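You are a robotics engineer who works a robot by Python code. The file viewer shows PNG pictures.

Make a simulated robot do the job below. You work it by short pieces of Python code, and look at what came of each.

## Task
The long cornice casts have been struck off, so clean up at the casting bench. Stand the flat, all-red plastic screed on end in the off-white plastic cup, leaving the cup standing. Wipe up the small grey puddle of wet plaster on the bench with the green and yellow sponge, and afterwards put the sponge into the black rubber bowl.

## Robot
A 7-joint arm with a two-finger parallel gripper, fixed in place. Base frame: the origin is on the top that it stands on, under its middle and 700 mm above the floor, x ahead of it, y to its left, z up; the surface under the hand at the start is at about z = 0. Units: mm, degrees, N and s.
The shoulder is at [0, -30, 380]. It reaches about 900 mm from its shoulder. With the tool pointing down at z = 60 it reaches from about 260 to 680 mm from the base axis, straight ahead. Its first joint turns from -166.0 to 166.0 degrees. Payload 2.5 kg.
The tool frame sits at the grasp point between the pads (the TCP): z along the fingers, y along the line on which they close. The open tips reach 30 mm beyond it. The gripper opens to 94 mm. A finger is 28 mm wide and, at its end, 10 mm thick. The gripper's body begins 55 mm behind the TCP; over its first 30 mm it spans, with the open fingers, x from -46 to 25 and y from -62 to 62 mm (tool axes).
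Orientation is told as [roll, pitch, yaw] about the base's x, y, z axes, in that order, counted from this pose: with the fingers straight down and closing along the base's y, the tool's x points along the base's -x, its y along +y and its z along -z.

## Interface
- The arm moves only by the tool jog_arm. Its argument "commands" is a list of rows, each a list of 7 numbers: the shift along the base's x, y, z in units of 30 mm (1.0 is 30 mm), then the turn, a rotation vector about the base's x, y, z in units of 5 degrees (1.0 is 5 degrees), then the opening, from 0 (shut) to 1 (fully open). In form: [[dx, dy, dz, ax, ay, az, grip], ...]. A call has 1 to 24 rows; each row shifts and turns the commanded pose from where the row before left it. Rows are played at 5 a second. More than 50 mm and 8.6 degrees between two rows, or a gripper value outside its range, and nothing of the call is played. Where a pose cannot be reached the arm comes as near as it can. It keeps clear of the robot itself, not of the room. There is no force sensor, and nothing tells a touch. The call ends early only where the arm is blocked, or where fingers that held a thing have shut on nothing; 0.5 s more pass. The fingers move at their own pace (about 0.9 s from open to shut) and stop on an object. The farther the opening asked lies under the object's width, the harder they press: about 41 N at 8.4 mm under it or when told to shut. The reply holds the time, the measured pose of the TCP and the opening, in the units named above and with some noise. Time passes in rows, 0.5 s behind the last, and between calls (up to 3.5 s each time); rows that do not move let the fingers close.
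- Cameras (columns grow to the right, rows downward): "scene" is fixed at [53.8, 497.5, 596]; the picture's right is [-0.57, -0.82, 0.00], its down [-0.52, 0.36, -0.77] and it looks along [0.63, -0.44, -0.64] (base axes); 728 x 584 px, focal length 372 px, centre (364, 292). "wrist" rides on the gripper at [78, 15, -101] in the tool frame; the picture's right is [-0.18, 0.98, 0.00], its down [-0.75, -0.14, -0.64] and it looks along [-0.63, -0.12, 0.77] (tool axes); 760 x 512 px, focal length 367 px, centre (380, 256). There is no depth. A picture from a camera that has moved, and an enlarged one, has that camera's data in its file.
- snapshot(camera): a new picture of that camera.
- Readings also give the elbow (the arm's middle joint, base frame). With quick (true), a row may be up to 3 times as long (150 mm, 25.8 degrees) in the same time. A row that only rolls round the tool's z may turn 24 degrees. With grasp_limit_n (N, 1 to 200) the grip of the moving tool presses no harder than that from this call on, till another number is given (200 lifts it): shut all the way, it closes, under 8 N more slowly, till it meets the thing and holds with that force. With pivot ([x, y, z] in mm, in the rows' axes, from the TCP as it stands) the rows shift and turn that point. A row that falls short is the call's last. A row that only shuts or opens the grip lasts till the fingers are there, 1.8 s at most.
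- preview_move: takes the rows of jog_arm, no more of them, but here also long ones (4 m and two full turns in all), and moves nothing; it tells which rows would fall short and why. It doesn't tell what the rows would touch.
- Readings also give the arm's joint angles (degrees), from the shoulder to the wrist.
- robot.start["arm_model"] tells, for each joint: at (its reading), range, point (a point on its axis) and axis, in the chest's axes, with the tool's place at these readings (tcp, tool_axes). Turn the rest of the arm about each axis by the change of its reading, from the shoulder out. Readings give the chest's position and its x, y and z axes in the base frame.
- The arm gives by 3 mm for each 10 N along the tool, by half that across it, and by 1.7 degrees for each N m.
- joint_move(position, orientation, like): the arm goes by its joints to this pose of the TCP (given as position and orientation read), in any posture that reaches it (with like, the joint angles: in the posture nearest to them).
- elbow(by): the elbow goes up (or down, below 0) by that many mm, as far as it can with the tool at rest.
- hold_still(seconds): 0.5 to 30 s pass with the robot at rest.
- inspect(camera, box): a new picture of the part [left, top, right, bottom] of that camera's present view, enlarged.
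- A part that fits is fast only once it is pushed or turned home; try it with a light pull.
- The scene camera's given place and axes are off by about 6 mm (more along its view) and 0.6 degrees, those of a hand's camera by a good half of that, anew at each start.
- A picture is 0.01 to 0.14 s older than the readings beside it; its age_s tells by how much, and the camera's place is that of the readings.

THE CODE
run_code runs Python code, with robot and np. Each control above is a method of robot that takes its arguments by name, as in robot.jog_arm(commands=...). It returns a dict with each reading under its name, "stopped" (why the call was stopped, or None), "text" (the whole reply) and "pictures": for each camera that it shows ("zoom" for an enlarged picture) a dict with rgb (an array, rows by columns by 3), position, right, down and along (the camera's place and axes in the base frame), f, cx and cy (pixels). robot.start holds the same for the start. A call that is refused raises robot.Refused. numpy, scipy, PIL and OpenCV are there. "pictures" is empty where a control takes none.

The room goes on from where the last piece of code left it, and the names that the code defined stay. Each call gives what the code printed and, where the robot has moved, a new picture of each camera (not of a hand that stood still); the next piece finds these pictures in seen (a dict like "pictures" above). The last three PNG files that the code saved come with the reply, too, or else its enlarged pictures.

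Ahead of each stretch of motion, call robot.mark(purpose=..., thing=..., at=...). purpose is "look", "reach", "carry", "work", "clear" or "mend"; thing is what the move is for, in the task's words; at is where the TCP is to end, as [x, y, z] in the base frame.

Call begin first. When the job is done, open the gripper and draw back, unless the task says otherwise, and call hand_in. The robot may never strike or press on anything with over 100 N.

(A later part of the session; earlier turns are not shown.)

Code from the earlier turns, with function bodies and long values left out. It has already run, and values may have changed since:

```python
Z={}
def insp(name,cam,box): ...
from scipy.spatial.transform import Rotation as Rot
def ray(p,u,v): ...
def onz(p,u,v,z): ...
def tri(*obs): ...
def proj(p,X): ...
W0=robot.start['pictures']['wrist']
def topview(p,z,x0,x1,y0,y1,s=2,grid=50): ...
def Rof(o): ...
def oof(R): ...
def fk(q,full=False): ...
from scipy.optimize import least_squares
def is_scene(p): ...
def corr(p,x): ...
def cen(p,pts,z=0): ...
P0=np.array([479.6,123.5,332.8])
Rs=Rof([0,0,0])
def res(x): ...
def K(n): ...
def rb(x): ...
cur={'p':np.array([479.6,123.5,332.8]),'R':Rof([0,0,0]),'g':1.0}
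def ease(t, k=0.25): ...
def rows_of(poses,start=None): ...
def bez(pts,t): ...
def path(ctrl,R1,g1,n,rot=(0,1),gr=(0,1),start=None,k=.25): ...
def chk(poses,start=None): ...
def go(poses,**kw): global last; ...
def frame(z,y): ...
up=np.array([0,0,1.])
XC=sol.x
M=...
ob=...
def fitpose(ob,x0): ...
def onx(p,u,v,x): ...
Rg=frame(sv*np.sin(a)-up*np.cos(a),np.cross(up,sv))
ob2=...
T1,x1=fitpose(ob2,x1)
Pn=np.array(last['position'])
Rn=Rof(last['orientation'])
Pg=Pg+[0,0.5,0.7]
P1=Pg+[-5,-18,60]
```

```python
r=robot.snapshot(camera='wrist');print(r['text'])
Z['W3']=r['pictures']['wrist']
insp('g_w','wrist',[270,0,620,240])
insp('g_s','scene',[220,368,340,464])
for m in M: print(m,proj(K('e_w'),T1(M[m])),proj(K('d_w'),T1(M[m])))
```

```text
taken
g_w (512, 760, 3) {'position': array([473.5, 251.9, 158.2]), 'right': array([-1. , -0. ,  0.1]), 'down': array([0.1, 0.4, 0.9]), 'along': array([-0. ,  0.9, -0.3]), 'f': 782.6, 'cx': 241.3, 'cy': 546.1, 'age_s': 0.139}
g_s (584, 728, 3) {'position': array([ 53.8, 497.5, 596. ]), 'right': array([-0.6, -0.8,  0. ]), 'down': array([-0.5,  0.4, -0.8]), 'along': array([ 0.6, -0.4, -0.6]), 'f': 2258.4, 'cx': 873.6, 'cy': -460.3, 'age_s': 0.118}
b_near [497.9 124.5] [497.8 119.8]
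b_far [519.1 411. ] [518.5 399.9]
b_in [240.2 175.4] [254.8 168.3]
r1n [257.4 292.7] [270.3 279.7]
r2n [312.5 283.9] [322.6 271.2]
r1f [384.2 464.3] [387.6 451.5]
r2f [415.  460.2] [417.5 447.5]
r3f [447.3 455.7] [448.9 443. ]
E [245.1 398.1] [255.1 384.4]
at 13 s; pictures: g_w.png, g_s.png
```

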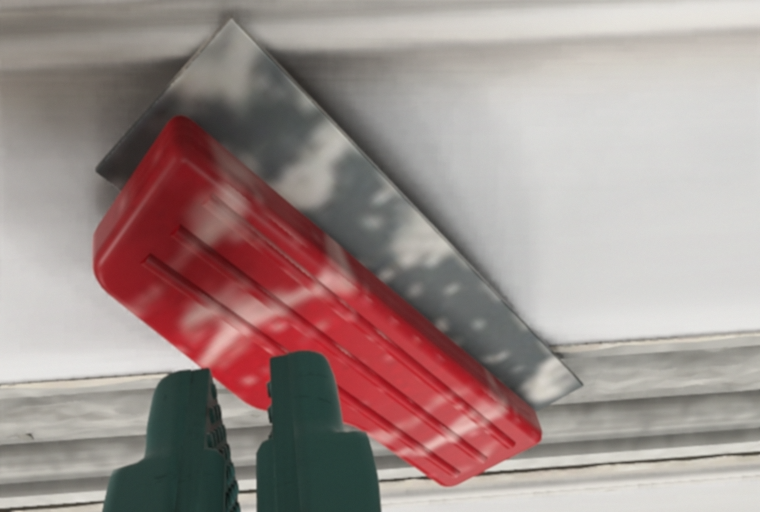

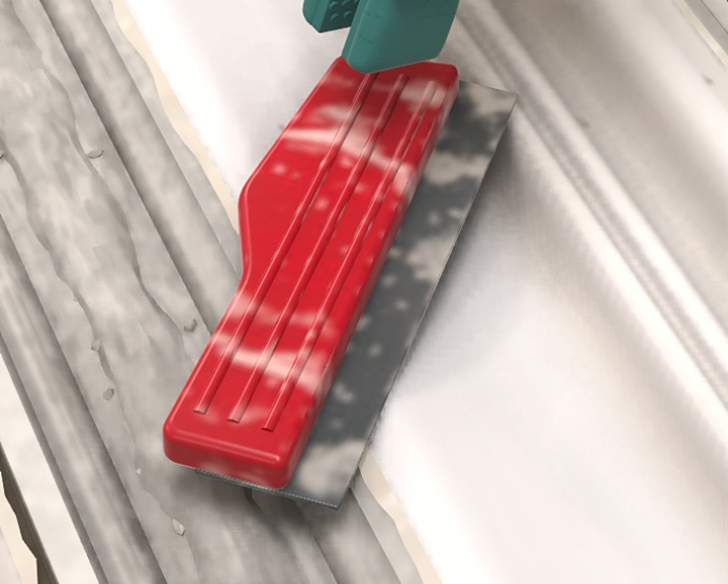

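```python
# joint fit of shape and the three resting poses
OBS={0:[('screed','b_near',644,257),('screed','b_far',173,515),('screed','b_in',578,169),('screed','r1n',528,158),('screed','r2n',543,179),('screed','r1f',131,359),('screed','r2f',144,385),('screed','r3f',159,410),('screed','E',335,199),
        ('a_w2','b_near',515,37),('a_w2','b_far',529,432),('a_w2','b_in',270,96),('a_w2','r1n',283,218),('a_w2','r2n',336,207),('a_w2','E',255,376),('a_w2','r1f',388,487)],
     1:ob2+[('c_w','b_near',245,72),('c_w','b_far',483,349)],
     2:[('g_s','b_near',518,94),('g_s','b_far',337,507),('g_s','r2n',403,75),('g_s','r1f',200,411),('g_s','r2f',234,420),('g_s','r3f',269,429),('g_s','E',243,192),
        ('g_w','b_near',231,18),('g_w','b_far',583,385),('g_w','b_in',96,172),('g_w','r1n',146,261),('g_w','r2n',178,231),('g_w','r1f',456,476),('g_w','r2f',484,462),('g_w','r3f',512,447)]}
names=list(M);c0=np.array([455,360,45.])
def app(x,X): return Rot.from_rotvec(x[3:6],degrees=True).apply(np.array(X,float)-c0)+x[:3]
def rj(x):
    MM=dict(zip(names,x[12:12+27].reshape(-1,3)));r=[]
    dw=dict(zip(['a_w2','d_w','c_w','g_w'],x[39:].reshape(-1,3)))
    for i,obs in OBS.items():
        xp=np.r_[c0,0,0,0] if i==0 else x[6*(i-1):6*i]
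        for n,m,u,v in obs:
            o,d=ray(K(n),u,v);r+=list(np.cross(app(xp,MM[m])-o-dw.get(n,0),d)/.35)
    return np.r_[r,x[39:]/.8]
sj=least_squares(rj,np.r_[x1,440,420,40,10,0,42,np.array([M[m] for m in names]).ravel(),np.zeros(12)])
print(sj.cost,sj.x[:12],sj.x[39:])
M=dict(zip(names,sj.x[12:39].reshape(-1,3)));x2=sj.x[6:12]
for m in M: print(m,M[m],app(x2,M[m]))
R2=Rot.from_rotvec(x2[3:],degrees=True).as_matrix();print(R2.round(3).tolist())
for y in (300,320,340,355,370,390,410,430): print(y,'blade',app(x2,[424.4,y,40.5]),'back',app(x2,[np.interp(y,[299,354,380,430],[477,483.5,471,471]),y,41]))
```

```text
18.80079412957954 [462.7 441.6  44.8   0.1   0.4  12.6 437.6 416.7  43.8   8.6  -3.3  44.1] [ 0.1 -0.3  0.1 -0.2  0.7 -0.1  0.9  0.4  0.3  1.   0.8  0.4]
b_near [424.7 289.4  40.3] [465.  346.6  28. ]
b_far [424.  430.4  40.8] [366.2 445.9  44.3]
b_in [462.2 289.2  40.8] [492.  372.2  32.4]
r1n [464.4 303.4  53. ] [483.8 381.9  46.4]
r2n [455.5 303.5  52.8] [477.3 375.8  45.2]
r1f [464.3 422.5  53.3] [400.7 466.1  60.1]
r2f [454.8 422.7  53.6] [393.7 459.7  59.4]
r3f [445.7 422.7  53.4] [387.2 453.4  58.3]
E [483.3 354.5  51.4] [461.6 431.3  52.6]
[[0.717, -0.697, 0.002], [0.689, 0.708, -0.156], [0.107, 0.113, 0.988]]
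300 blade [457.4 353.9  29.3] back [495.2 390.1  35.5]
320 blade [443.5 368.   31.6] back [483.  405.9  38. ]
340 blade [429.5 382.2  33.8] back [470.7 421.7  40.5]
355 blade [419.1 392.8  35.5] back [461.1 433.1  42.3]
370 blade [408.6 403.4  37.2] back [445.5 438.8  43.2]
390 blade [394.7 417.6  39.5] back [428.1 449.6  45. ]
410 blade [380.8 431.8  41.8] back [414.2 463.8  47.3]
430 blade [366.8 445.9  44. ] back [400.2 477.9  49.5]
at 13 s; pictures: none, as the robot has not moved
```

```python
prof=np.array([(258,0),(271,11),(275,23),(284,32),(292,38),(299,40),(313,40),(319,38),(328,29.4),(335,26),(341,28),(346.5,31),(353,28),(358.5,29),(365.5,24),(372.7,19),(382,18),(394.7,21.5),(406.7,27),(418,34),(429,40),(439,40.3),(447,36.6),(455,30),(459,24.7),(493,25),(504,33),(513,37),(527,40.7)])
def clear(P,R,op):
    out=[]
    for sy in (1,-1):
        pts=np.array([P+R@[x,sy*(op/2+t),30] for x in np.linspace(-14,14,8) for t in (0,5,10)])
        out.append((pts[:,2]-np.interp(pts[:,1],*prof.T)).min())
    return np.array(out)
w2,s2,n2=R2.T
def grasp(yc_,roll,tilt,depth):
    rr=np.radians(roll);tt=np.radians(tilt)
    cl=w2*np.cos(rr)+n2*np.sin(rr);nn=n2*np.cos(rr)-w2*np.sin(rr)
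    R=frame(-nn*np.cos(tt)+s2*np.sin(tt),-cl)
    mid=app(x2,[454.2,yc_,45.2])
    return mid-R[:,2]*(30-depth),R
for yc_ in (348,352):
  for roll in (8,9.5,11):
    for tilt in (-5,0,5,10):
        P,R=grasp(yc_,roll,tilt,10)
        print(yc_,roll,tilt,clear(P,R,74),clear(P,R,59),'blade',R.T@(app(x2,[424.4,354,40.3])-P),'E',R.T@(app(x2,[484,354,50])-P))
print(last['position'],last['orientation'],fk(last['joint angles'])[0])
```

```text
348 8 -5 [-1.   1.7] [2.1 0.1] blade [-6.  30.2 20.2] E [ -5.9 -30.2  18.9]
348 8 0 [-1.5  1.2] [2.9 0.3] blade [-6.  30.2 20.7] E [ -6.  -30.2  19.4]
348 8 5 [-1.9  0.5] [ 2. -0.] blade [-5.9 30.2 21.2] E [ -6.  -30.2  19.9]
348 8 10 [-2.1 -0.5] [ 1.1 -0.6] blade [-5.8 30.2 21.7] E [ -6.  -30.2  20.4]
348 9.5 -5 [-1.8  2.7] [1.2 0.9] blade [-6.  30.2 19.4] E [ -6.  -30.2  19.7]
348 9.5 0 [-2.3  2.2] [2.  1.1] blade [-6.  30.2 19.9] E [ -6.  -30.2  20.2]
348 9.5 5 [-2.6  1.5] [1.1 0.8] blade [-6.  30.2 20.4] E [ -6.  -30.2  20.7]
348 9.5 10 [-2.9  0.5] [0.3 0.5] blade [-5.9 30.2 21. ] E [ -5.9 -30.2  21.2]
348 11 -5 [-2.6  3.7] [0.4 1.7] blade [-5.9 30.2 18.6] E [ -6.1 -30.2  20.4]
348 11 0 [-3.   3.2] [1.2 1.9] blade [-6.  30.2 19.1] E [ -6.  -30.2  21. ]
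348 11 5 [-3.4  2.6] [0.2 1.6] blade [-6.1 30.2 19.7] E [ -5.9 -30.2  21.5]
348 11 10 [-3.6  1.5] [-0.6  1.5] blade [-6.1 30.2 20.2] E [ -5.7 -30.2  22. ]
352 8 -5 [1.4 2. ] [1.2 0.4] blade [-2.1 30.2 20.5] E [ -1.9 -30.2  19.2]
352 8 0 [0.9 1.2] [2.3 0.3] blade [-2.  30.2 20.7] E [ -2.  -30.2  19.4]
352 8 5 [0.4 0.1] [ 2.7 -0.4] blade [-1.9 30.2 20.9] E [ -2.  -30.2  19.6]
352 8 10 [-0.5 -1.2] [ 1.9 -1.1] blade [-1.8 30.2 21. ] E [ -2.1 -30.2  19.8]
352 9.5 -5 [0.4 3. ] [0.4 1.2] blade [-2.  30.2 19.7] E [ -2.  -30.2  20. ]
352 9.5 0 [0.1 2.2] [1.5 1.1] blade [-2.  30.2 19.9] E [ -2.  -30.2  20.2]
352 9.5 5 [-0.7  1.1] [1.9 0.4] blade [-2.  30.2 20.1] E [ -2.  -30.2  20.4]
352 9.5 10 [-1.5 -0.1] [ 1.  -0.1] blade [-2.  30.2 20.3] E [ -1.9 -30.2  20.5]
352 11 -5 [-0.8  4. ] [-0.5  2. ] blade [-1.9 30.2 19. ] E [ -2.1 -30.2  20.8]
352 11 0 [-0.8  3.2] [0.6 1.9] blade [-2.  30.2 19.1] E [ -2.  -30.2  21. ]
352 11 5 [-1.7  2.2] [1.  1.2] blade [-2.1 30.2 19.3] E [ -1.9 -30.2  21.1]
352 11 10 [-2.5  0.9] [0.2 0.8] blade [-2.1 30.2 19.5] E [ -1.8 -30.2  21.3]
[467.1, 372.8, 110.8] [0.1, -30.0, 99.5] [467.2 372.2 111.7]
at 13 s; pictures: none, as the robot has not moved
```

```python
cur.update(p=np.array([467.1,372.6,111.1]),R=Rof([0.1,-30,99.55]),g=.1)
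Pg,Rg=grasp(352,9.5,0,10);print(Pg,oof(Rg))
Ppre=Pg-Rg[:,2]*14
p4=path([Ppre-Rg[:,2]*28,Ppre],Rg,72/94,11,rot=(0,.85),gr=(0,.3));chk(p4)
print(np.array([[min((q+Q@[x,y*(g*47+5),30])[2] for x in(-14,14)) for y in (1,-1)] for q,Q,g in p4]).T)
r=robot.preview_move(commands=rows_of(p4+[(Pg,Rg,.7)]));print(r['text'])
if 'every row' in r['text']:
    robot.mark(purpose='mend',thing='red plastic screed',at=Pg.tolist())
    go(p4)
    insp('h_w','wrist',[200,0,600,320])
    insp('h_s','scene',[215,350,345,454])
```

```text
[440.2 405.1  62.2] [-15.7  -6.5 134.5]
11 rows; max mm 7.7 max deg 5.4
[[77.5 74.9 70.3 65.3 60.3 55.1 49.7 44.1 38.8 35.4 34.3]
 [77.9 77.8 77.7 76.6 74.7 72.2 69.2 65.4 60.8 57.5 56.3]]
every row is in reach
t: 15.0
position: [437.6, 400.6, 76.1]
orientation: [-15.8, -6.5, 134.5]
opening: 71.3
joint angles: [-24.9, 66.5, 27.9, 82.4, -42.7, 24.3, -62.2]
elbow: [307.4, 132.7, 493.8]
joints allow a turn about the tool's z of: [310.0, -120.0]
chest position: [-0.5, -0.5, 379.8]
chest axes: [[1.0, 0.0, 0.0], [0.0, 1.0, 0.0], [0.0, 0.0, 1.0]]
aim [438.6 401.4  75.6] [-15.7  -6.5 134.5] stopped None
h_w (512, 760, 3) {'position': array([472.1, 307.4, 158.5]), 'right': array([-0.8, -0.5, -0.2]), 'down': array([-0.5,  0.5,  0.7]), 'along': array([-0.3,  0.7, -0.6]), 'f': 587.0, 'cx': 348.0, 'cy': 409.6, 'age_s': 0.122}
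h_s (584, 728, 3) {'position': array([ 53.8, 497.5, 596. ]), 'right': array([-0.6, -0.8,  0. ]), 'down': array([-0.5,  0.4, -0.8]), 'along': array([ 0.6, -0.4, -0.6]), 'f': 2084.7, 'cx': 834.4, 'cy': -324.0, 'age_s': 0.134}
at 15 s; pictures: scene, wrist, h_w.png, h_s.png
```

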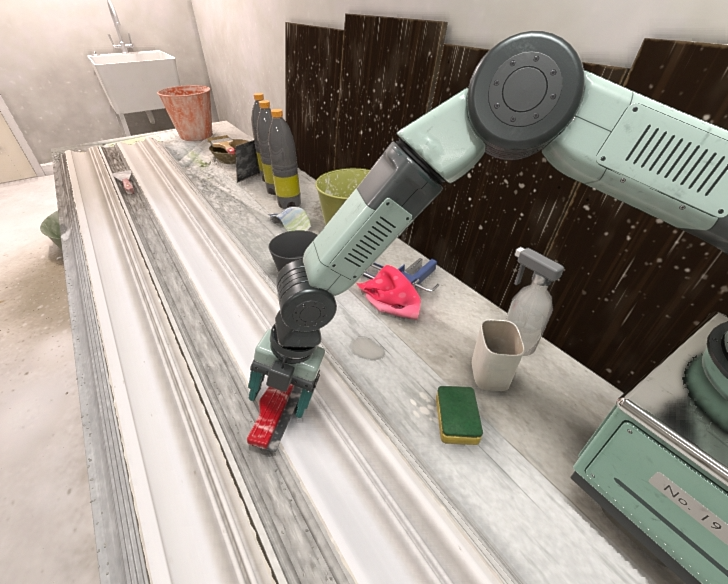

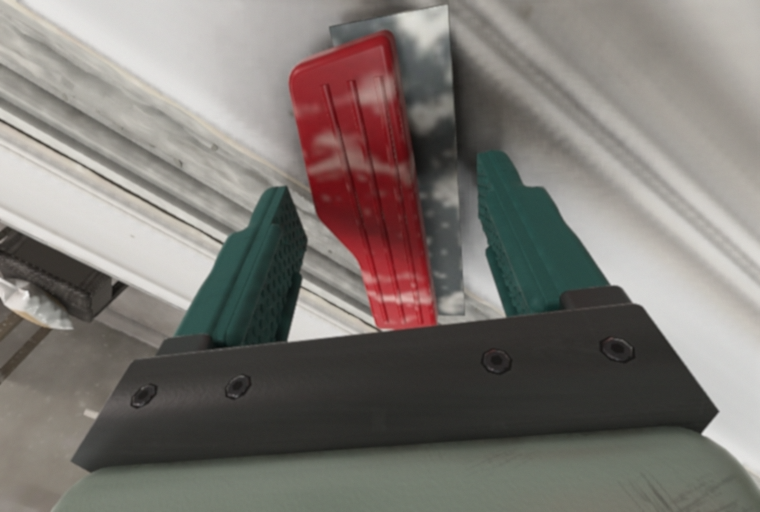

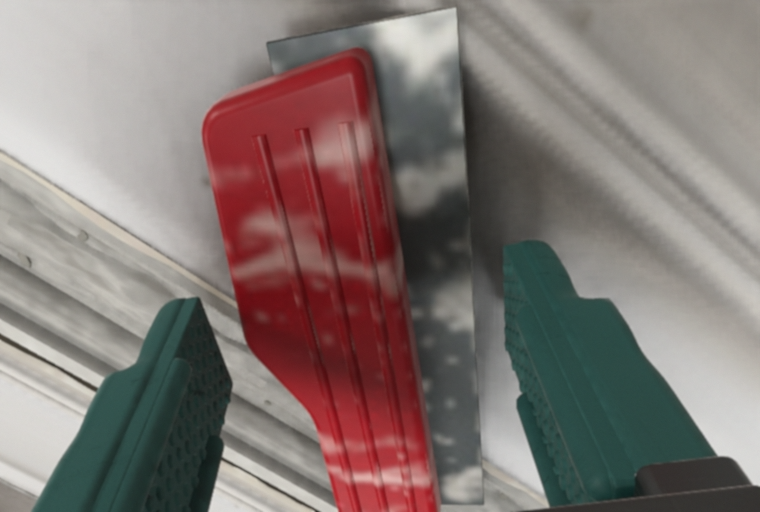

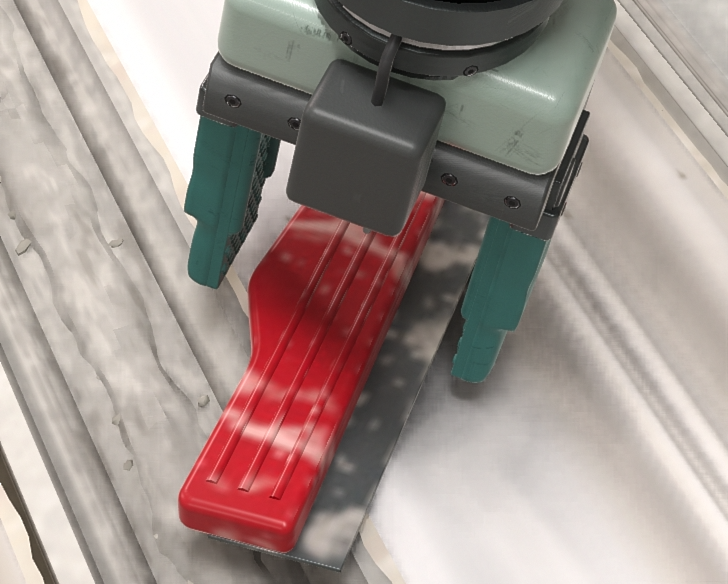

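```python
def toolcam(n):
    # the wrist camera expressed in the tool frame
    q=dict(Z[n]);w=corr(W0,XC)
    q['position']=Rs.T@(w['position']-P0)
    for k_ in('right','down','along'): q[k_]=Rs.T@w[k_]
    return q
def inhand(n,obs,x0):
    q=toolcam(n)
    s=least_squares(lambda x:np.concatenate([proj(q,app(x,M[m]))-[u,v] for m,u,v in obs]),x0)
    print('res',s.fun);return s.x
xt0=np.r_[Rg.T@(x2[:3]-Ppre),Rot.from_matrix(Rg.T@R2).as_rotvec(degrees=True)]
xt=inhand('h_w',[('b_near',456,8),('b_in',267,43),('b_far',483,504),('r1n',261,137),('r2n',303,129),('E',246,343)],xt0)
for m in ('b_near','b_far','E'): print(m,app(xt0,M[m]),app(xt,M[m]))
print(tri((K('h_w'),246,343),(K('h_s'),251,285)),tri((K('h_w'),233,389),(K('h_s'),219,289)),tri((K('h_w'),504,343),(K('h_s'),452,377)),tri((K('h_w'),483,504),(K('h_s'),340,572)))
print(Ppre+Rg@[-14,-36,30],Ppre+Rg@[-14,36,30])
```

```text
res [-0.3  0.2  1.3 -0.5 -0.5 -0.4 -0.9 -1.4 -0.6  0.9  1.2  1.4]
b_near [62.6 29.9 33.9] [58.3 28.9 36.4]
b_far [-78.4  30.5  33.4] [-82.7  28.7  35.2]
E [ -2.5 -29.7  32.7] [ -6.5 -31.1  34.5]
(array([461.9, 432.3,  49. ]), [0.4, 0.4]) (array([458.6, 441.5,  58.3]), [0.1, 0.1]) (array([407.1, 393.3,  36. ]), [0.3, 0.3]) (array([366.1, 446. ,  42.9]), [0.4, 0.4])
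[457.8 442.8  58.1] [406.9 395.8  38.8]
at 15 s; pictures: none, as the robot has not moved
```

```python
Pg=Pg+Rg@[-1.2,-1,0.5]
robot.mark(purpose='mend',thing='red plastic screed',at=Pg.tolist())
go(path([Pg],Rg,72/94,4)+[(Pg,Rg,0)],grasp_limit_n=7)
insp('i_w','wrist',[190,0,610,345])
insp('i_s','scene',[215,355,345,459])
print(fk(last['joint angles'])[0])
```

```text
t: 18.0
position: [438.4, 403.5, 63.1]
orientation: [-15.0, -6.3, 134.8]
opening: 60.1
joint angles: [-25.3, 68.7, 28.3, 79.9, -42.6, 25.8, -63.4]
elbow: [310.9, 135.3, 483.7]
joints allow a turn about the tool's z of: [310.0, -120.0]
chest position: [-0.5, -0.5, 379.8]
chest axes: [[1.0, 0.0, 0.0001], [0.0, 1.0, 0.0001], [-0.0001, -0.0001, 1.0]]
aim [440.2 406.8  62.1] [-15.7  -6.5 134.5] stopped None
i_w (512, 760, 3) {'position': array([474.3, 312.6, 147.1]), 'right': array([-0.8, -0.5, -0.2]), 'down': array([-0.5,  0.5,  0.7]), 'along': array([-0.3,  0.7, -0.6]), 'f': 544.4, 'cx': 350.3, 'cy': 379.9, 'age_s': 0.112}
i_s (584, 728, 3) {'position': array([ 53.8, 497.5, 596. ]), 'right': array([-0.6, -0.8,  0. ]), 'down': array([-0.5,  0.4, -0.8]), 'along': array([ 0.6, -0.4, -0.6]), 'f': 2084.7, 'cx': 834.4, 'cy': -352.0, 'age_s': 0.124}
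[438.9 403.5  62.8]
at 18 s; pictures: scene, wrist, i_w.png, i_s.png
```

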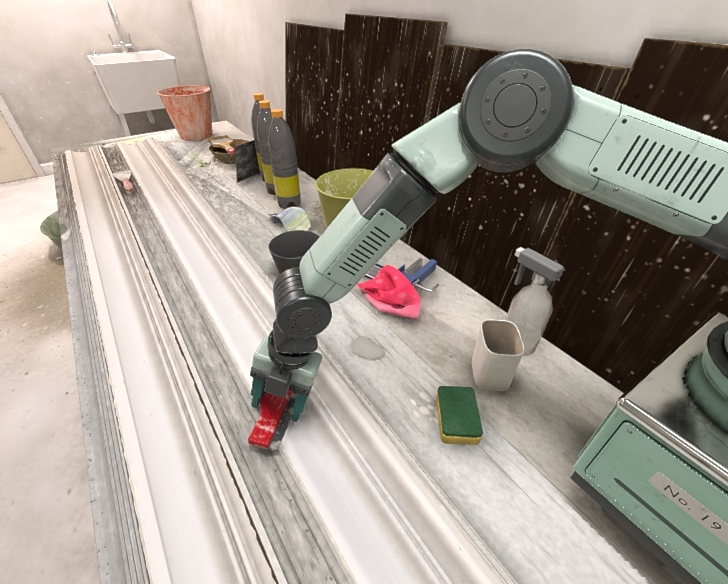

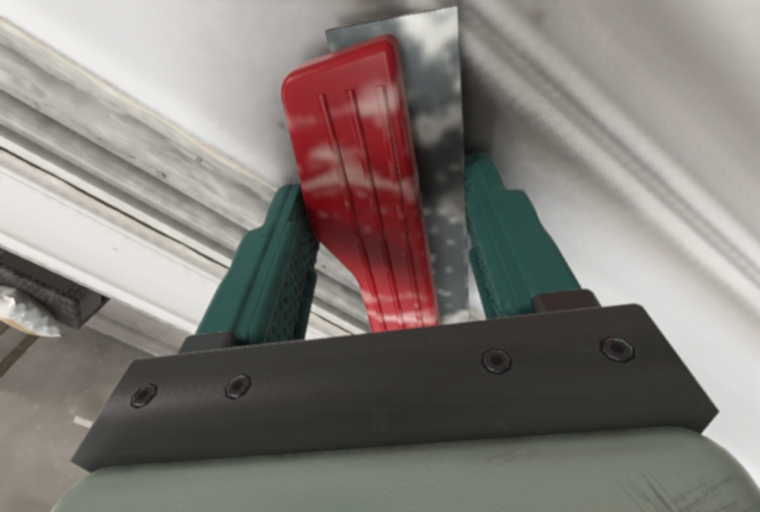

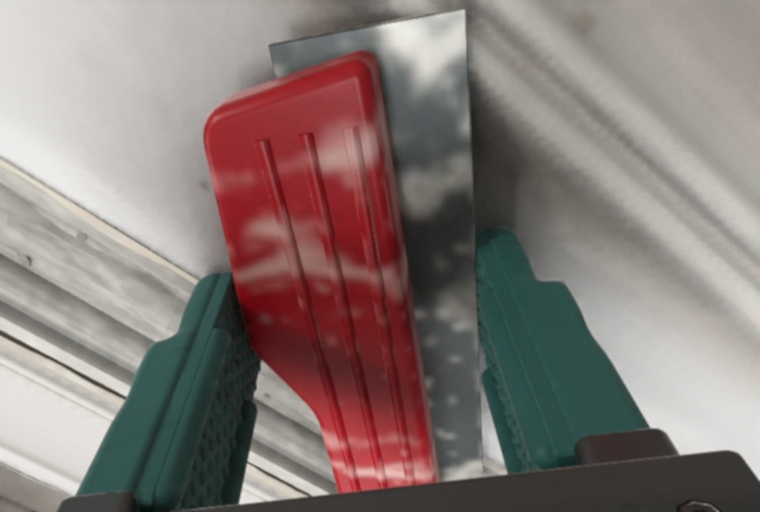

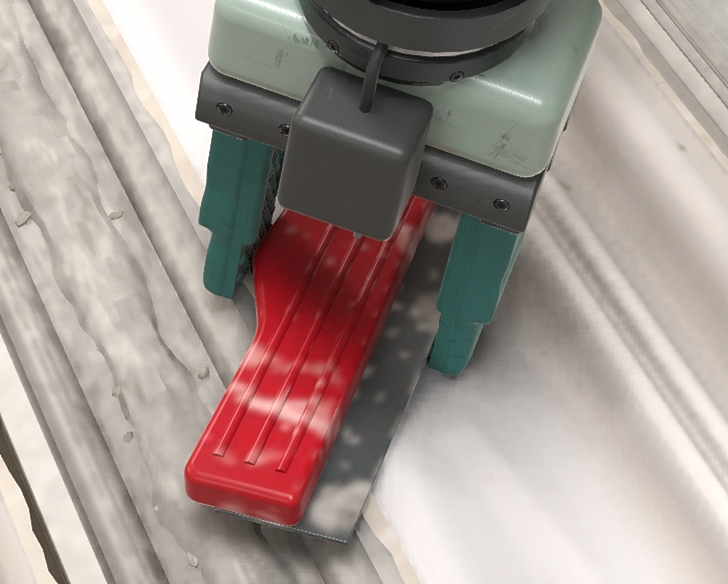

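```python
xt=inhand('i_w',[('b_near',465,9),('b_in',269,45),('r1n',262,141),('r2n',306,134),('E',251,349)],xt)
for m in ('b_near','b_far','E'): print(m,app(xt,M[m]))
```

```text
res [-0.4 -0.5  0.7 -0.1  0.1 -0.1  0.   0.8 -0.4 -0. ]
b_near [59.4 29.6 22. ]
b_far [-81.6  29.8  19.7]
E [ -5.5 -30.1  18.5]
at 18 s; pictures: none, as the robot has not moved
```

```python
P1=Pg+[-4,-10,32]
robot.mark(purpose='carry',thing='red plastic screed',at=P1.tolist())
go(path([Pg+[-3,-6,14],P1],Rg,0,6),grasp_limit_n=11)
insp('j_w','wrist',[190,0,610,345])
insp('j_s','scene',[215,345,355,457])
```

```text
t: 19.5
position: [435.9, 397.7, 94.5]
orientation: [-15.4, -6.4, 134.7]
opening: 60.1
joint angles: [-24.1, 64.0, 28.9, 84.1, -42.0, 25.8, -62.7]
elbow: [307.2, 124.5, 509.9]
joints allow a turn about the tool's z of: [310.0, -120.0]
chest position: [-0.5, -0.5, 379.8]
chest axes: [[1.0, 0.0, 0.0], [0.0, 1.0, 0.0], [0.0, 0.0, 1.0]]
aim [436.2 396.8  94.1] [-15.7  -6.5 134.5] stopped None
j_w (512, 760, 3) {'position': array([470.6, 303.9, 178.3]), 'right': array([-0.8, -0.5, -0.2]), 'down': array([-0.5,  0.5,  0.7]), 'along': array([-0.3,  0.7, -0.6]), 'f': 544.4, 'cx': 350.3, 'cy': 379.9, 'age_s': 0.112}
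j_s (584, 728, 3) {'position': array([ 53.8, 497.5, 596. ]), 'right': array([-0.6, -0.8,  0. ]), 'down': array([-0.5,  0.4, -0.8]), 'along': array([ 0.6, -0.4, -0.6]), 'f': 1935.8, 'cx': 774.8, 'cy': -274.8, 'age_s': 0.124}
at 20 s; pictures: scene, wrist, j_w.png, j_s.png
```

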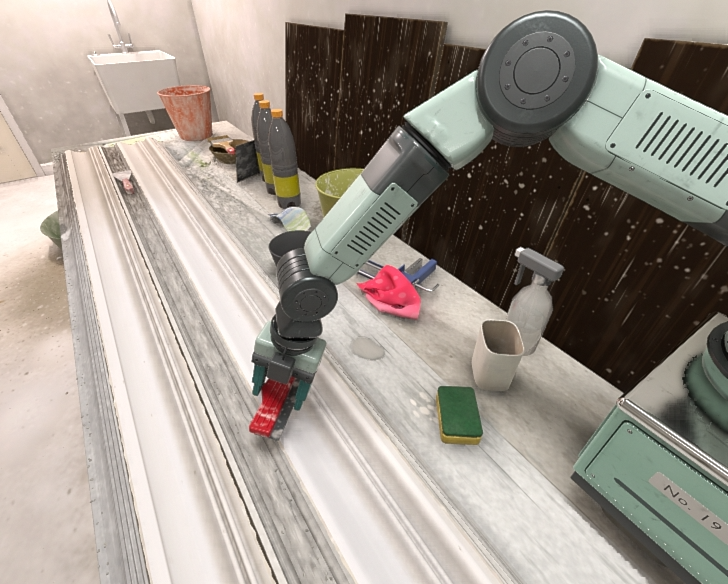

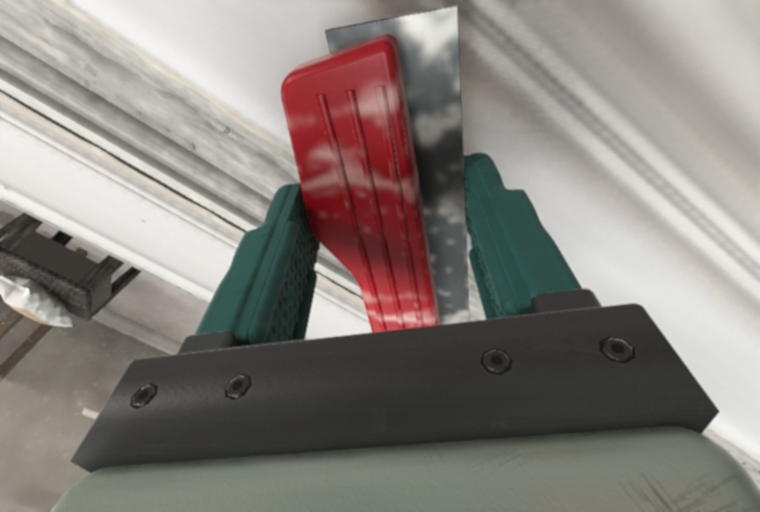

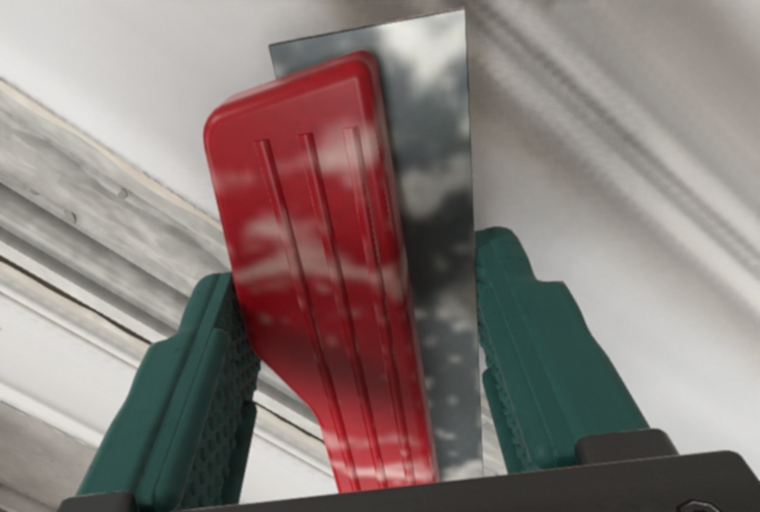

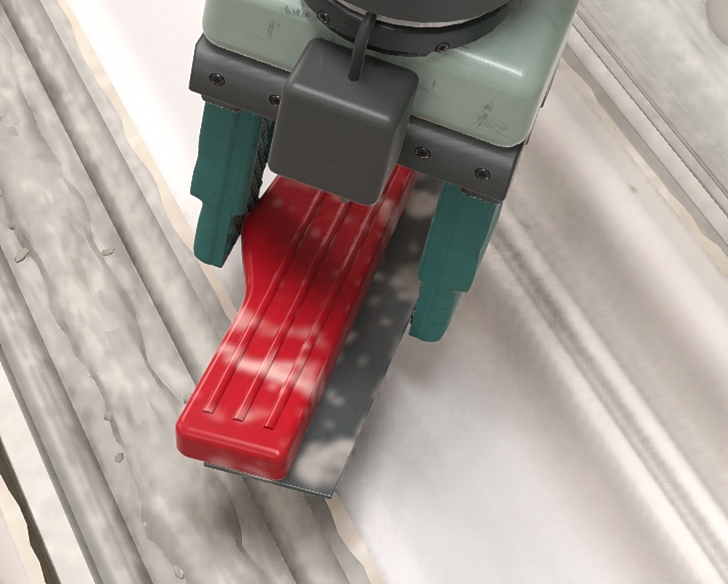

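```python
rim_o=[(291,130),(300,109),(325,101),(380,103),(435,109),(465,125),(487,165),(505,210),(517,260),(510,282),(485,291),(430,290),(375,286),(340,271),(318,246),(302,190)]
def sd(X,x):
    c,s=np.cos(np.radians(x[2])),np.sin(np.radians(x[2]));d=np.atleast_2d(X)[:,:2]-x[:2]
    q=np.abs(np.stack([d@[c,s],d@[-s,c]],1))-(x[3:5]-x[5])
    return np.linalg.norm(np.maximum(q,0),axis=1)+np.minimum(q.max(1),0)-x[5]
for z in (102,106,110):
    s=least_squares(lambda x:sd(np.array([onz(K('cup'),u,v,z) for u,v in rim_o]),x),[300,33,-38,46,36,22]);
    print(z,s.x,np.abs(s.fun).max(),sd(np.array([onz(K('cup'),u,v,4) for u,v in [(243,330),(252,400),(270,445),(300,465),(350,472),(410,474),(432,464)]]),s.x))
cupc=np.array([301,32,0.]);ang=37.5
def cup_pose(cupc,ang,zrim,gap=13,lean=8,clr=2.5):
    yc=np.array([np.sin(np.radians(ang)),np.cos(np.radians(ang)),0]);l=np.radians(lean)
    s_=-up*np.cos(l)+yc*np.sin(l);n_=yc*np.cos(l)+up*np.sin(l)
    Ro=np.stack([np.cross(s_,n_),s_,n_],1)
    R=Ro@Rot.from_rotvec(xt[3:],degrees=True).as_matrix().T
    P=cupc-yc*(33-gap)-R@app(xt,[453,362,40.3])
    low=min((R@[-14,y,z])[2] for y in(-44,44) for z in (30,-20))
    P[2]=zrim+clr-low
    return P,R
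Pc,Rc=cup_pose(cupc,ang,106);print(Pc,oof(Rc),[Pc+Rc@app(xt,v) for v in ([424,430,40.5],[471,430,52],[424,289,40.5])])
Pa=Pc+[4,5,92]
p5=path([cur['p']+[-10,-40,110],Pa+[50,110,50],Pa],Rc,0,23,rot=(.05,.95));chk(p5)
print(np.array([q+Q@app(xt,[448,430,45]) for q,Q,g in p5]).T)
print(robot.preview_move(commands=rows_of(p5+[(Pc,Rc,0)]))['text'])
```

```text
102 [302.7  26.8 -38.5  44.6  33.3  20.2] 0.6190141885479932 [ 0.2  1.9  1.6  1.3  0.9  0.5 -0.4]
106 [300.7  30.6 -38.5  44.2  33.   20.1] 0.6139342839754818 [-1.2  0.4 -1.4 -2.7 -2.7 -2.5 -1.7]
110 [298.6  34.4 -38.5  43.8  32.8  19.9] 0.6088612282149768 [-2.6 -1.1 -4.  -6.6 -6.3 -5.1 -2.1]
[301.2  35.9 126.9] [-7.4 82.7 53.3] [array([271.7,  41.5,  43.4]), array([315.9,  21.9,  45. ]), array([259.8,  25.9, 183. ])]
23 rows; max mm 27.4 max deg 7.2
[[377.9 377.7 378.1 378.7 379.4 379.5 378.5 376.6 373.9 370.4 366.  360.9
  355.1 348.5 341.4 333.6 325.4 317.2 310.1 304.5 300.5 298.2 297.5]
 [455.1 453.4 450.5 445.6 437.3 424.2 407.1 387.  364.  338.7 311.3 282.2
  251.8 220.5 188.6 156.6 125.   95.2  71.5  54.2  42.8  37.   35.4]
 [ 85.3  89.8  95.9 103.4 111.9 121.2 130.  137.6 144.  149.2 153.4 156.3
  158.2 158.8 158.4 156.7 153.8 149.8 145.7 141.9 138.8 136.7 136. ]]
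every row is in reach
at 20 s; pictures: scene, wrist
```

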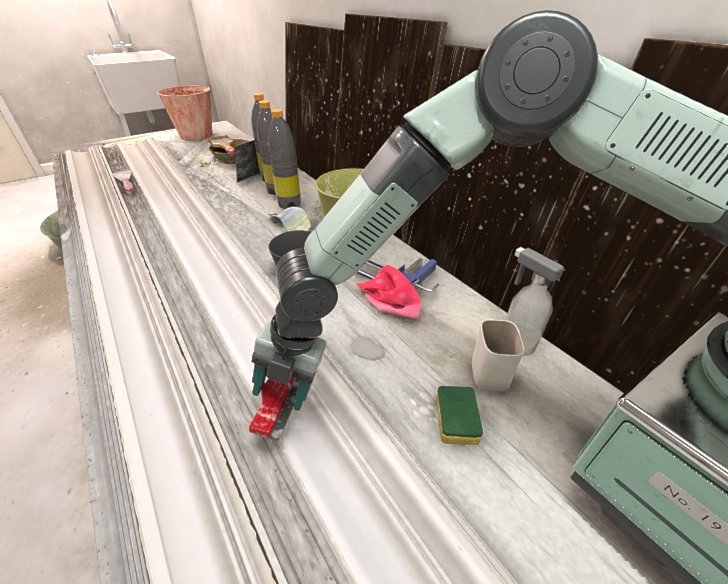

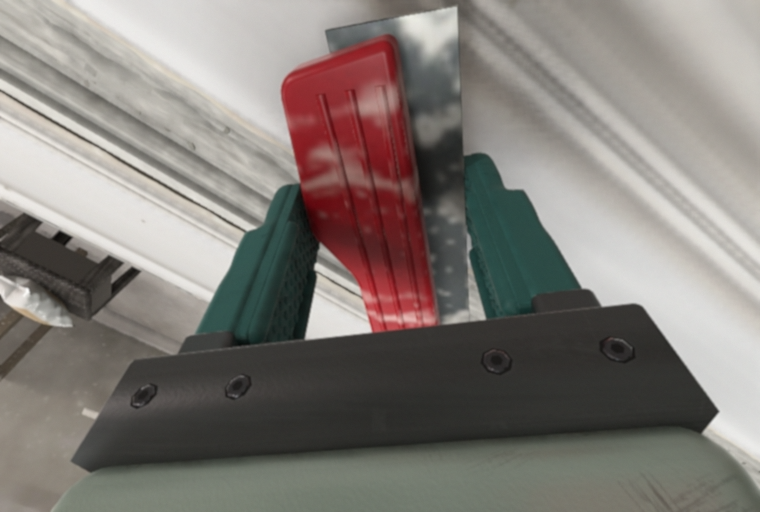

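```python
cupc=np.array([300.5,31.5,0.]);ang=38.5
Pc,Rc=cup_pose(cupc,ang,106,gap=15)
Pa=Pc+[4,5,90]
p5=path([cur['p']+[-10,-40,110],Pa+[50,110,50],Pa],Rc,0,23,rot=(.05,.95))
robot.mark(purpose='carry',thing='red plastic screed',at=Pc.tolist())
go(p5)
insp('k_w','wrist',[190,60,610,380])
insp('k_s','scene',[420,220,620,400])
```

```text
t: 24.4
position: [304.9, 40.8, 215.9]
orientation: [-6.9, 82.5, 52.7]
opening: 60.1
joint angles: [-35.4, 59.2, -5.6, 101.4, -26.5, 97.9, -12.1]
elbow: [274.8, 161.8, 533.4]
joints allow a turn about the tool's z of: [260.0, -180.0]
chest position: [-0.5, -0.5, 379.8]
chest axes: [[1.0, 0.0, 0.0], [0.0, 1.0, 0.0], [0.0, 0.0, 1.0]]
aim [306.   42.  216.9] [-7.4 82.7 52.3] stopped None
k_w (512, 760, 3) {'position': array([339. , 124.2, 305.8]), 'right': array([-0.8,  0.5, -0.2]), 'down': array([ 0.5,  0.6, -0.7]), 'along': array([-0.2, -0.7, -0.7]), 'f': 587.0, 'cx': 348.0, 'cy': 313.6, 'age_s': 0.112}
k_s (584, 728, 3) {'position': array([ 53.8, 497.5, 596. ]), 'right': array([-0.6, -0.8,  0. ]), 'down': array([-0.5,  0.4, -0.8]), 'along': array([ 0.6, -0.4, -0.6]), 'f': 1207.8, 'cx': -142.1, 'cy': 233.6, 'age_s': 0.123}
at 24 s; pictures: scene, wrist, k_w.png, k_s.png
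```

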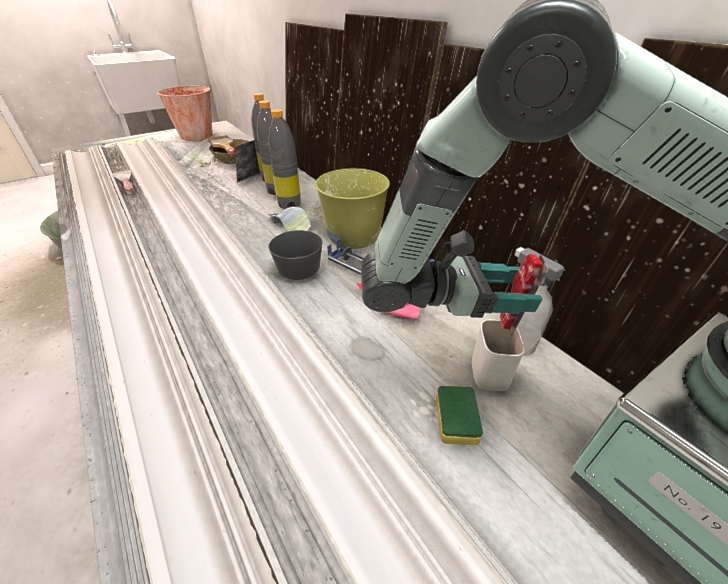

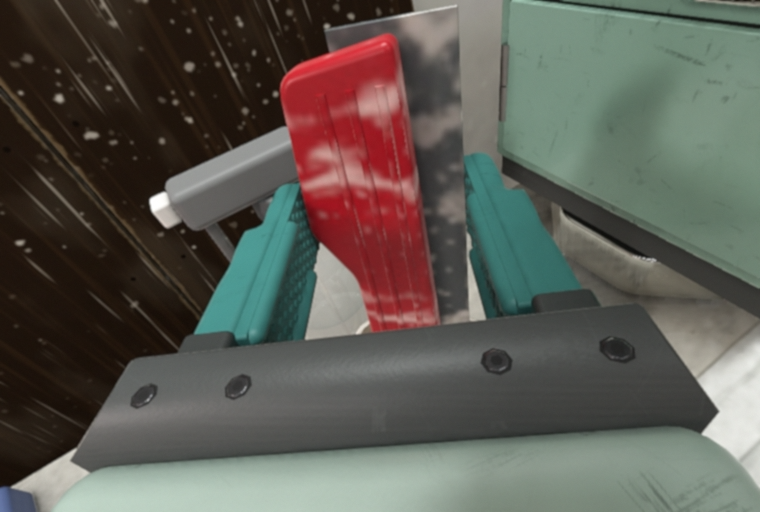

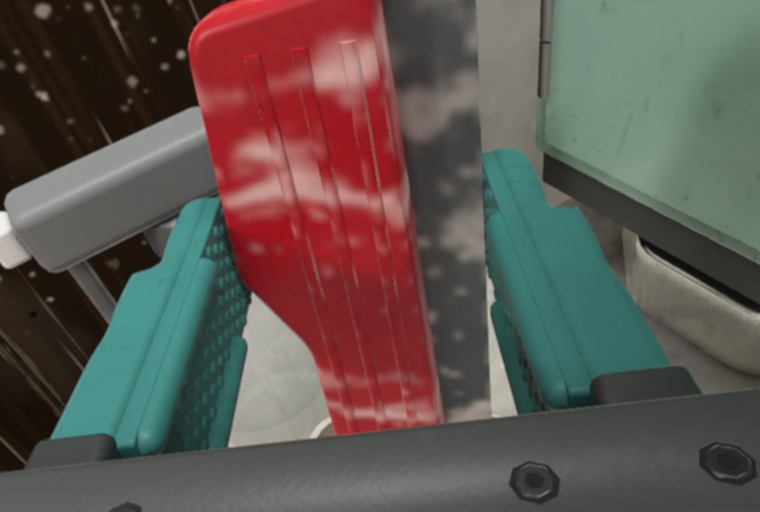

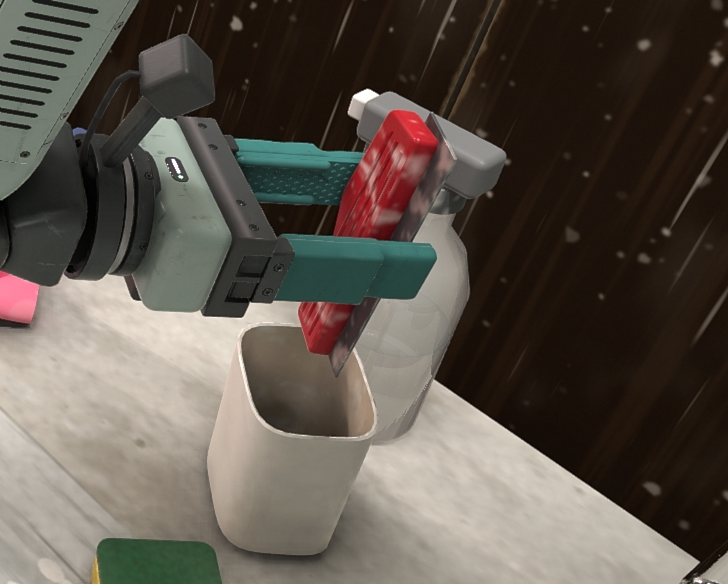

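```python
def cupfit(z): return least_squares(lambda x:sd(np.array([onz(K('cup'),u,v,z) for u,v in rim_o]),x),[300,33,-38,46,36,22]).x
for z in (98,102,106,110,114,118):
    x=cupfit(z);print(z,x,sd(np.array([onz(K('k_w'),u,v,z) for u,v in [(310,437),(317,426),(329,418)]]),x))
Pn=np.array(last['position']);Rn=Rof(last['orientation'])
print(proj(K('k_s'),Pn+Rn@app(xt,M['b_far'])),proj(K('k_s'),Pn+Rn@app(xt,M['b_near'])))
print('nozzle',tri((K('k_w'),8,235),(K('k_s'),362,102)))
```

```text
98 [304.7  22.9 -38.5  44.9  33.6  20.4] [-5.2 -3.2 -2.1]
102 [302.7  26.8 -38.5  44.6  33.3  20.2] [-2.8 -1.6 -1.3]
106 [300.7  30.6 -38.5  44.2  33.   20.1] [-0.3  0.3 -0.2]
110 [298.6  34.4 -38.5  43.8  32.8  19.9] [2.3 2.5 1.4]
114 [296.6  38.2 -38.5  43.5  32.5  19.7] [5.  4.8 3.2]
118 [294.6  42.1 -38.5  43.1  32.2  19.6] [7.7 7.3 5.3]
[333.8 385.7] [458.4 168.6]
nozzle (array([374.4, -70.9, 208.1]), [1.0, 1.0])
at 24 s; pictures: none, as the robot has not moved
```

```python
insp('k_s2','scene',[470,240,580,340])
for t in [(14,40,30),(-14,40,30),(14,30,30),(14,-30,0),(-14,-30,0)]: print(t,proj(K('k_s2'),Pn+Rn@t),proj(Z['k_s2'],Pn+Rn@t))
for m in ('b_far','b_near','b_in'): print(m,proj(K('k_s2'),Pn+Rn@app(xt,M[m])))
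print(fk(last['joint angles'])[0])
```

```text
k_s2 (584, 728, 3) {'position': array([ 53.8, 497.5, 596. ]), 'right': array([-0.6, -0.8,  0. ]), 'down': array([-0.5,  0.4, -0.8]), 'along': array([ 0.6, -0.4, -0.6]), 'f': 2174.0, 'cx': -576.2, 'cy': 303.7, 'age_s': 0.123}
(14, 40, 30) [473.1 354.1] [448.5 351.2]
(-14, 40, 30) [427.3 433.2] [403.7 428.9]
(14, 30, 30) [456.4 328.6] [432.2 326. ]
(14, -30, 0) [264.8 182.4] [244.2 181.8]
(-14, -30, 0) [228.5 260.2] [208.6 258.2]
b_far [280.5 577.4]
b_near [504.6 186.7]
b_in [458.6 100.5]
[305.6  40.7 216.7]
at 24 s; pictures: k_s2.png
```

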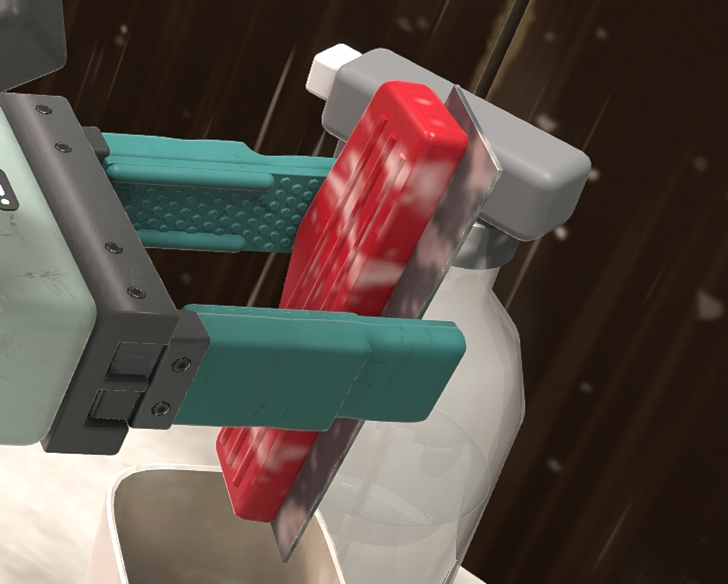

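```python
Pc=Pc+[-.5,.5,-.5]
robot.mark(purpose='carry',thing='red plastic screed',at=Pc.tolist())
go(path([Pc],Rc,0,8))
insp('l_w','wrist',[190,60,610,380])
insp('l_s','scene',[440,275,590,395])
```

```text
t: 26.3
position: [299.4, 36.8, 125.9]
orientation: [-6.8, 82.5, 53.0]
opening: 60.1
joint angles: [-34.8, 71.9, -4.9, 95.1, -25.6, 92.4, -9.0]
elbow: [296.4, 173.5, 454.2]
joints allow a turn about the tool's z of: [250.0, -190.0]
chest position: [-0.5, -0.5, 379.8]
chest axes: [[1.0, 0.0, 0.0], [0.0, 1.0, 0.0], [0.0, 0.0, 1.0]]
aim [301.5  37.5 126.4] [-7.4 82.7 52.3] stopped None
l_w (512, 760, 3) {'position': array([333.3, 120.8, 214.9]), 'right': array([-0.8,  0.5, -0.2]), 'down': array([ 0.5,  0.6, -0.7]), 'along': array([-0.2, -0.7, -0.7]), 'f': 587.0, 'cx': 348.0, 'cy': 313.6, 'age_s': 0.111}
l_s (584, 728, 3) {'position': array([ 53.8, 497.5, 596. ]), 'right': array([-0.6, -0.8,  0. ]), 'down': array([-0.5,  0.4, -0.8]), 'along': array([ 0.6, -0.4, -0.6]), 'f': 1806.7, 'cx': -368.9, 'cy': 83.3, 'age_s': 0.123}
at 26 s; pictures: scene, wrist, l_w.png, l_s.png
```

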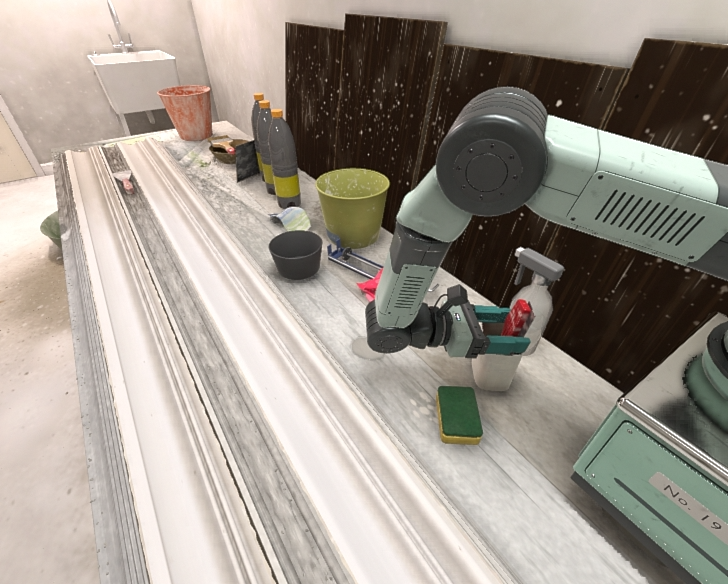

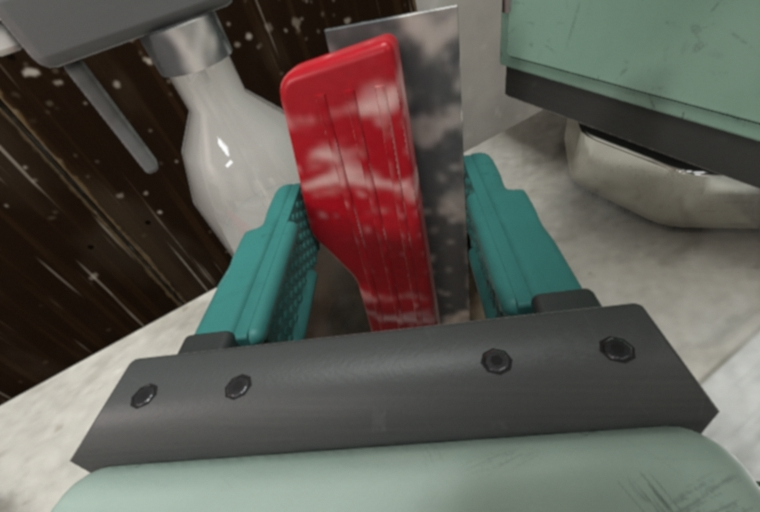

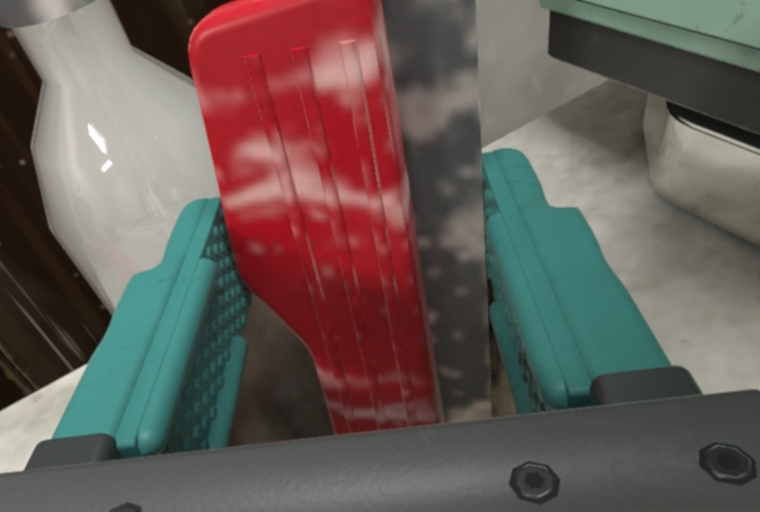

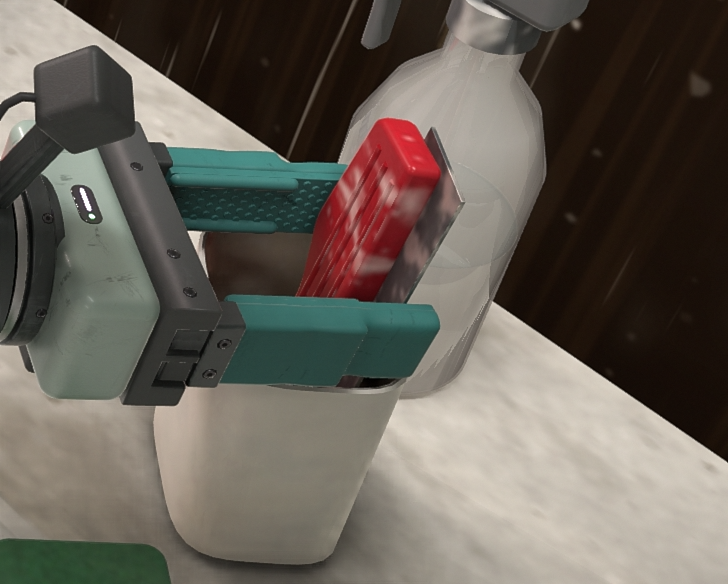

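```python
robot.mark(purpose='clear',thing='red plastic screed',at=Pc.tolist())
go([(Pc,Rc,72/94)])
insp('m_w','wrist',[190,60,610,380])
insp('m_s','scene',[440,275,590,395])
```

```text
t: 26.9
position: [299.4, 36.8, 126.0]
orientation: [-6.7, 82.5, 53.0]
opening: 72.1
joint angles: [-34.8, 71.8, -4.9, 95.1, -25.6, 92.3, -9.0]
elbow: [295.8, 174.0, 457.3]
joints allow a turn about the tool's z of: [250.0, -190.0]
chest position: [-0.5, -0.5, 379.8]
chest axes: [[1.0, 0.0, 0.0], [0.0, 1.0, 0.0], [0.0, 0.0, 1.0]]
aim [301.5  37.5 126.4] [-7.4 82.7 52.3] stopped None
m_w (512, 760, 3) {'position': array([333.4, 120.7, 215.2]), 'right': array([-0.8,  0.5, -0.2]), 'down': array([ 0.5,  0.6, -0.7]), 'along': array([-0.2, -0.7, -0.7]), 'f': 587.0, 'cx': 348.0, 'cy': 313.6, 'age_s': 0.115}
m_s (584, 728, 3) {'position': array([ 53.8, 497.5, 596. ]), 'right': array([-0.6, -0.8,  0. ]), 'down': array([-0.5,  0.4, -0.8]), 'along': array([ 0.6, -0.4, -0.6]), 'f': 1806.7, 'cx': -368.9, 'cy': 83.3, 'age_s': 0.12}
at 28 s; pictures: scene, wrist, m_w.png, m_s.png
```

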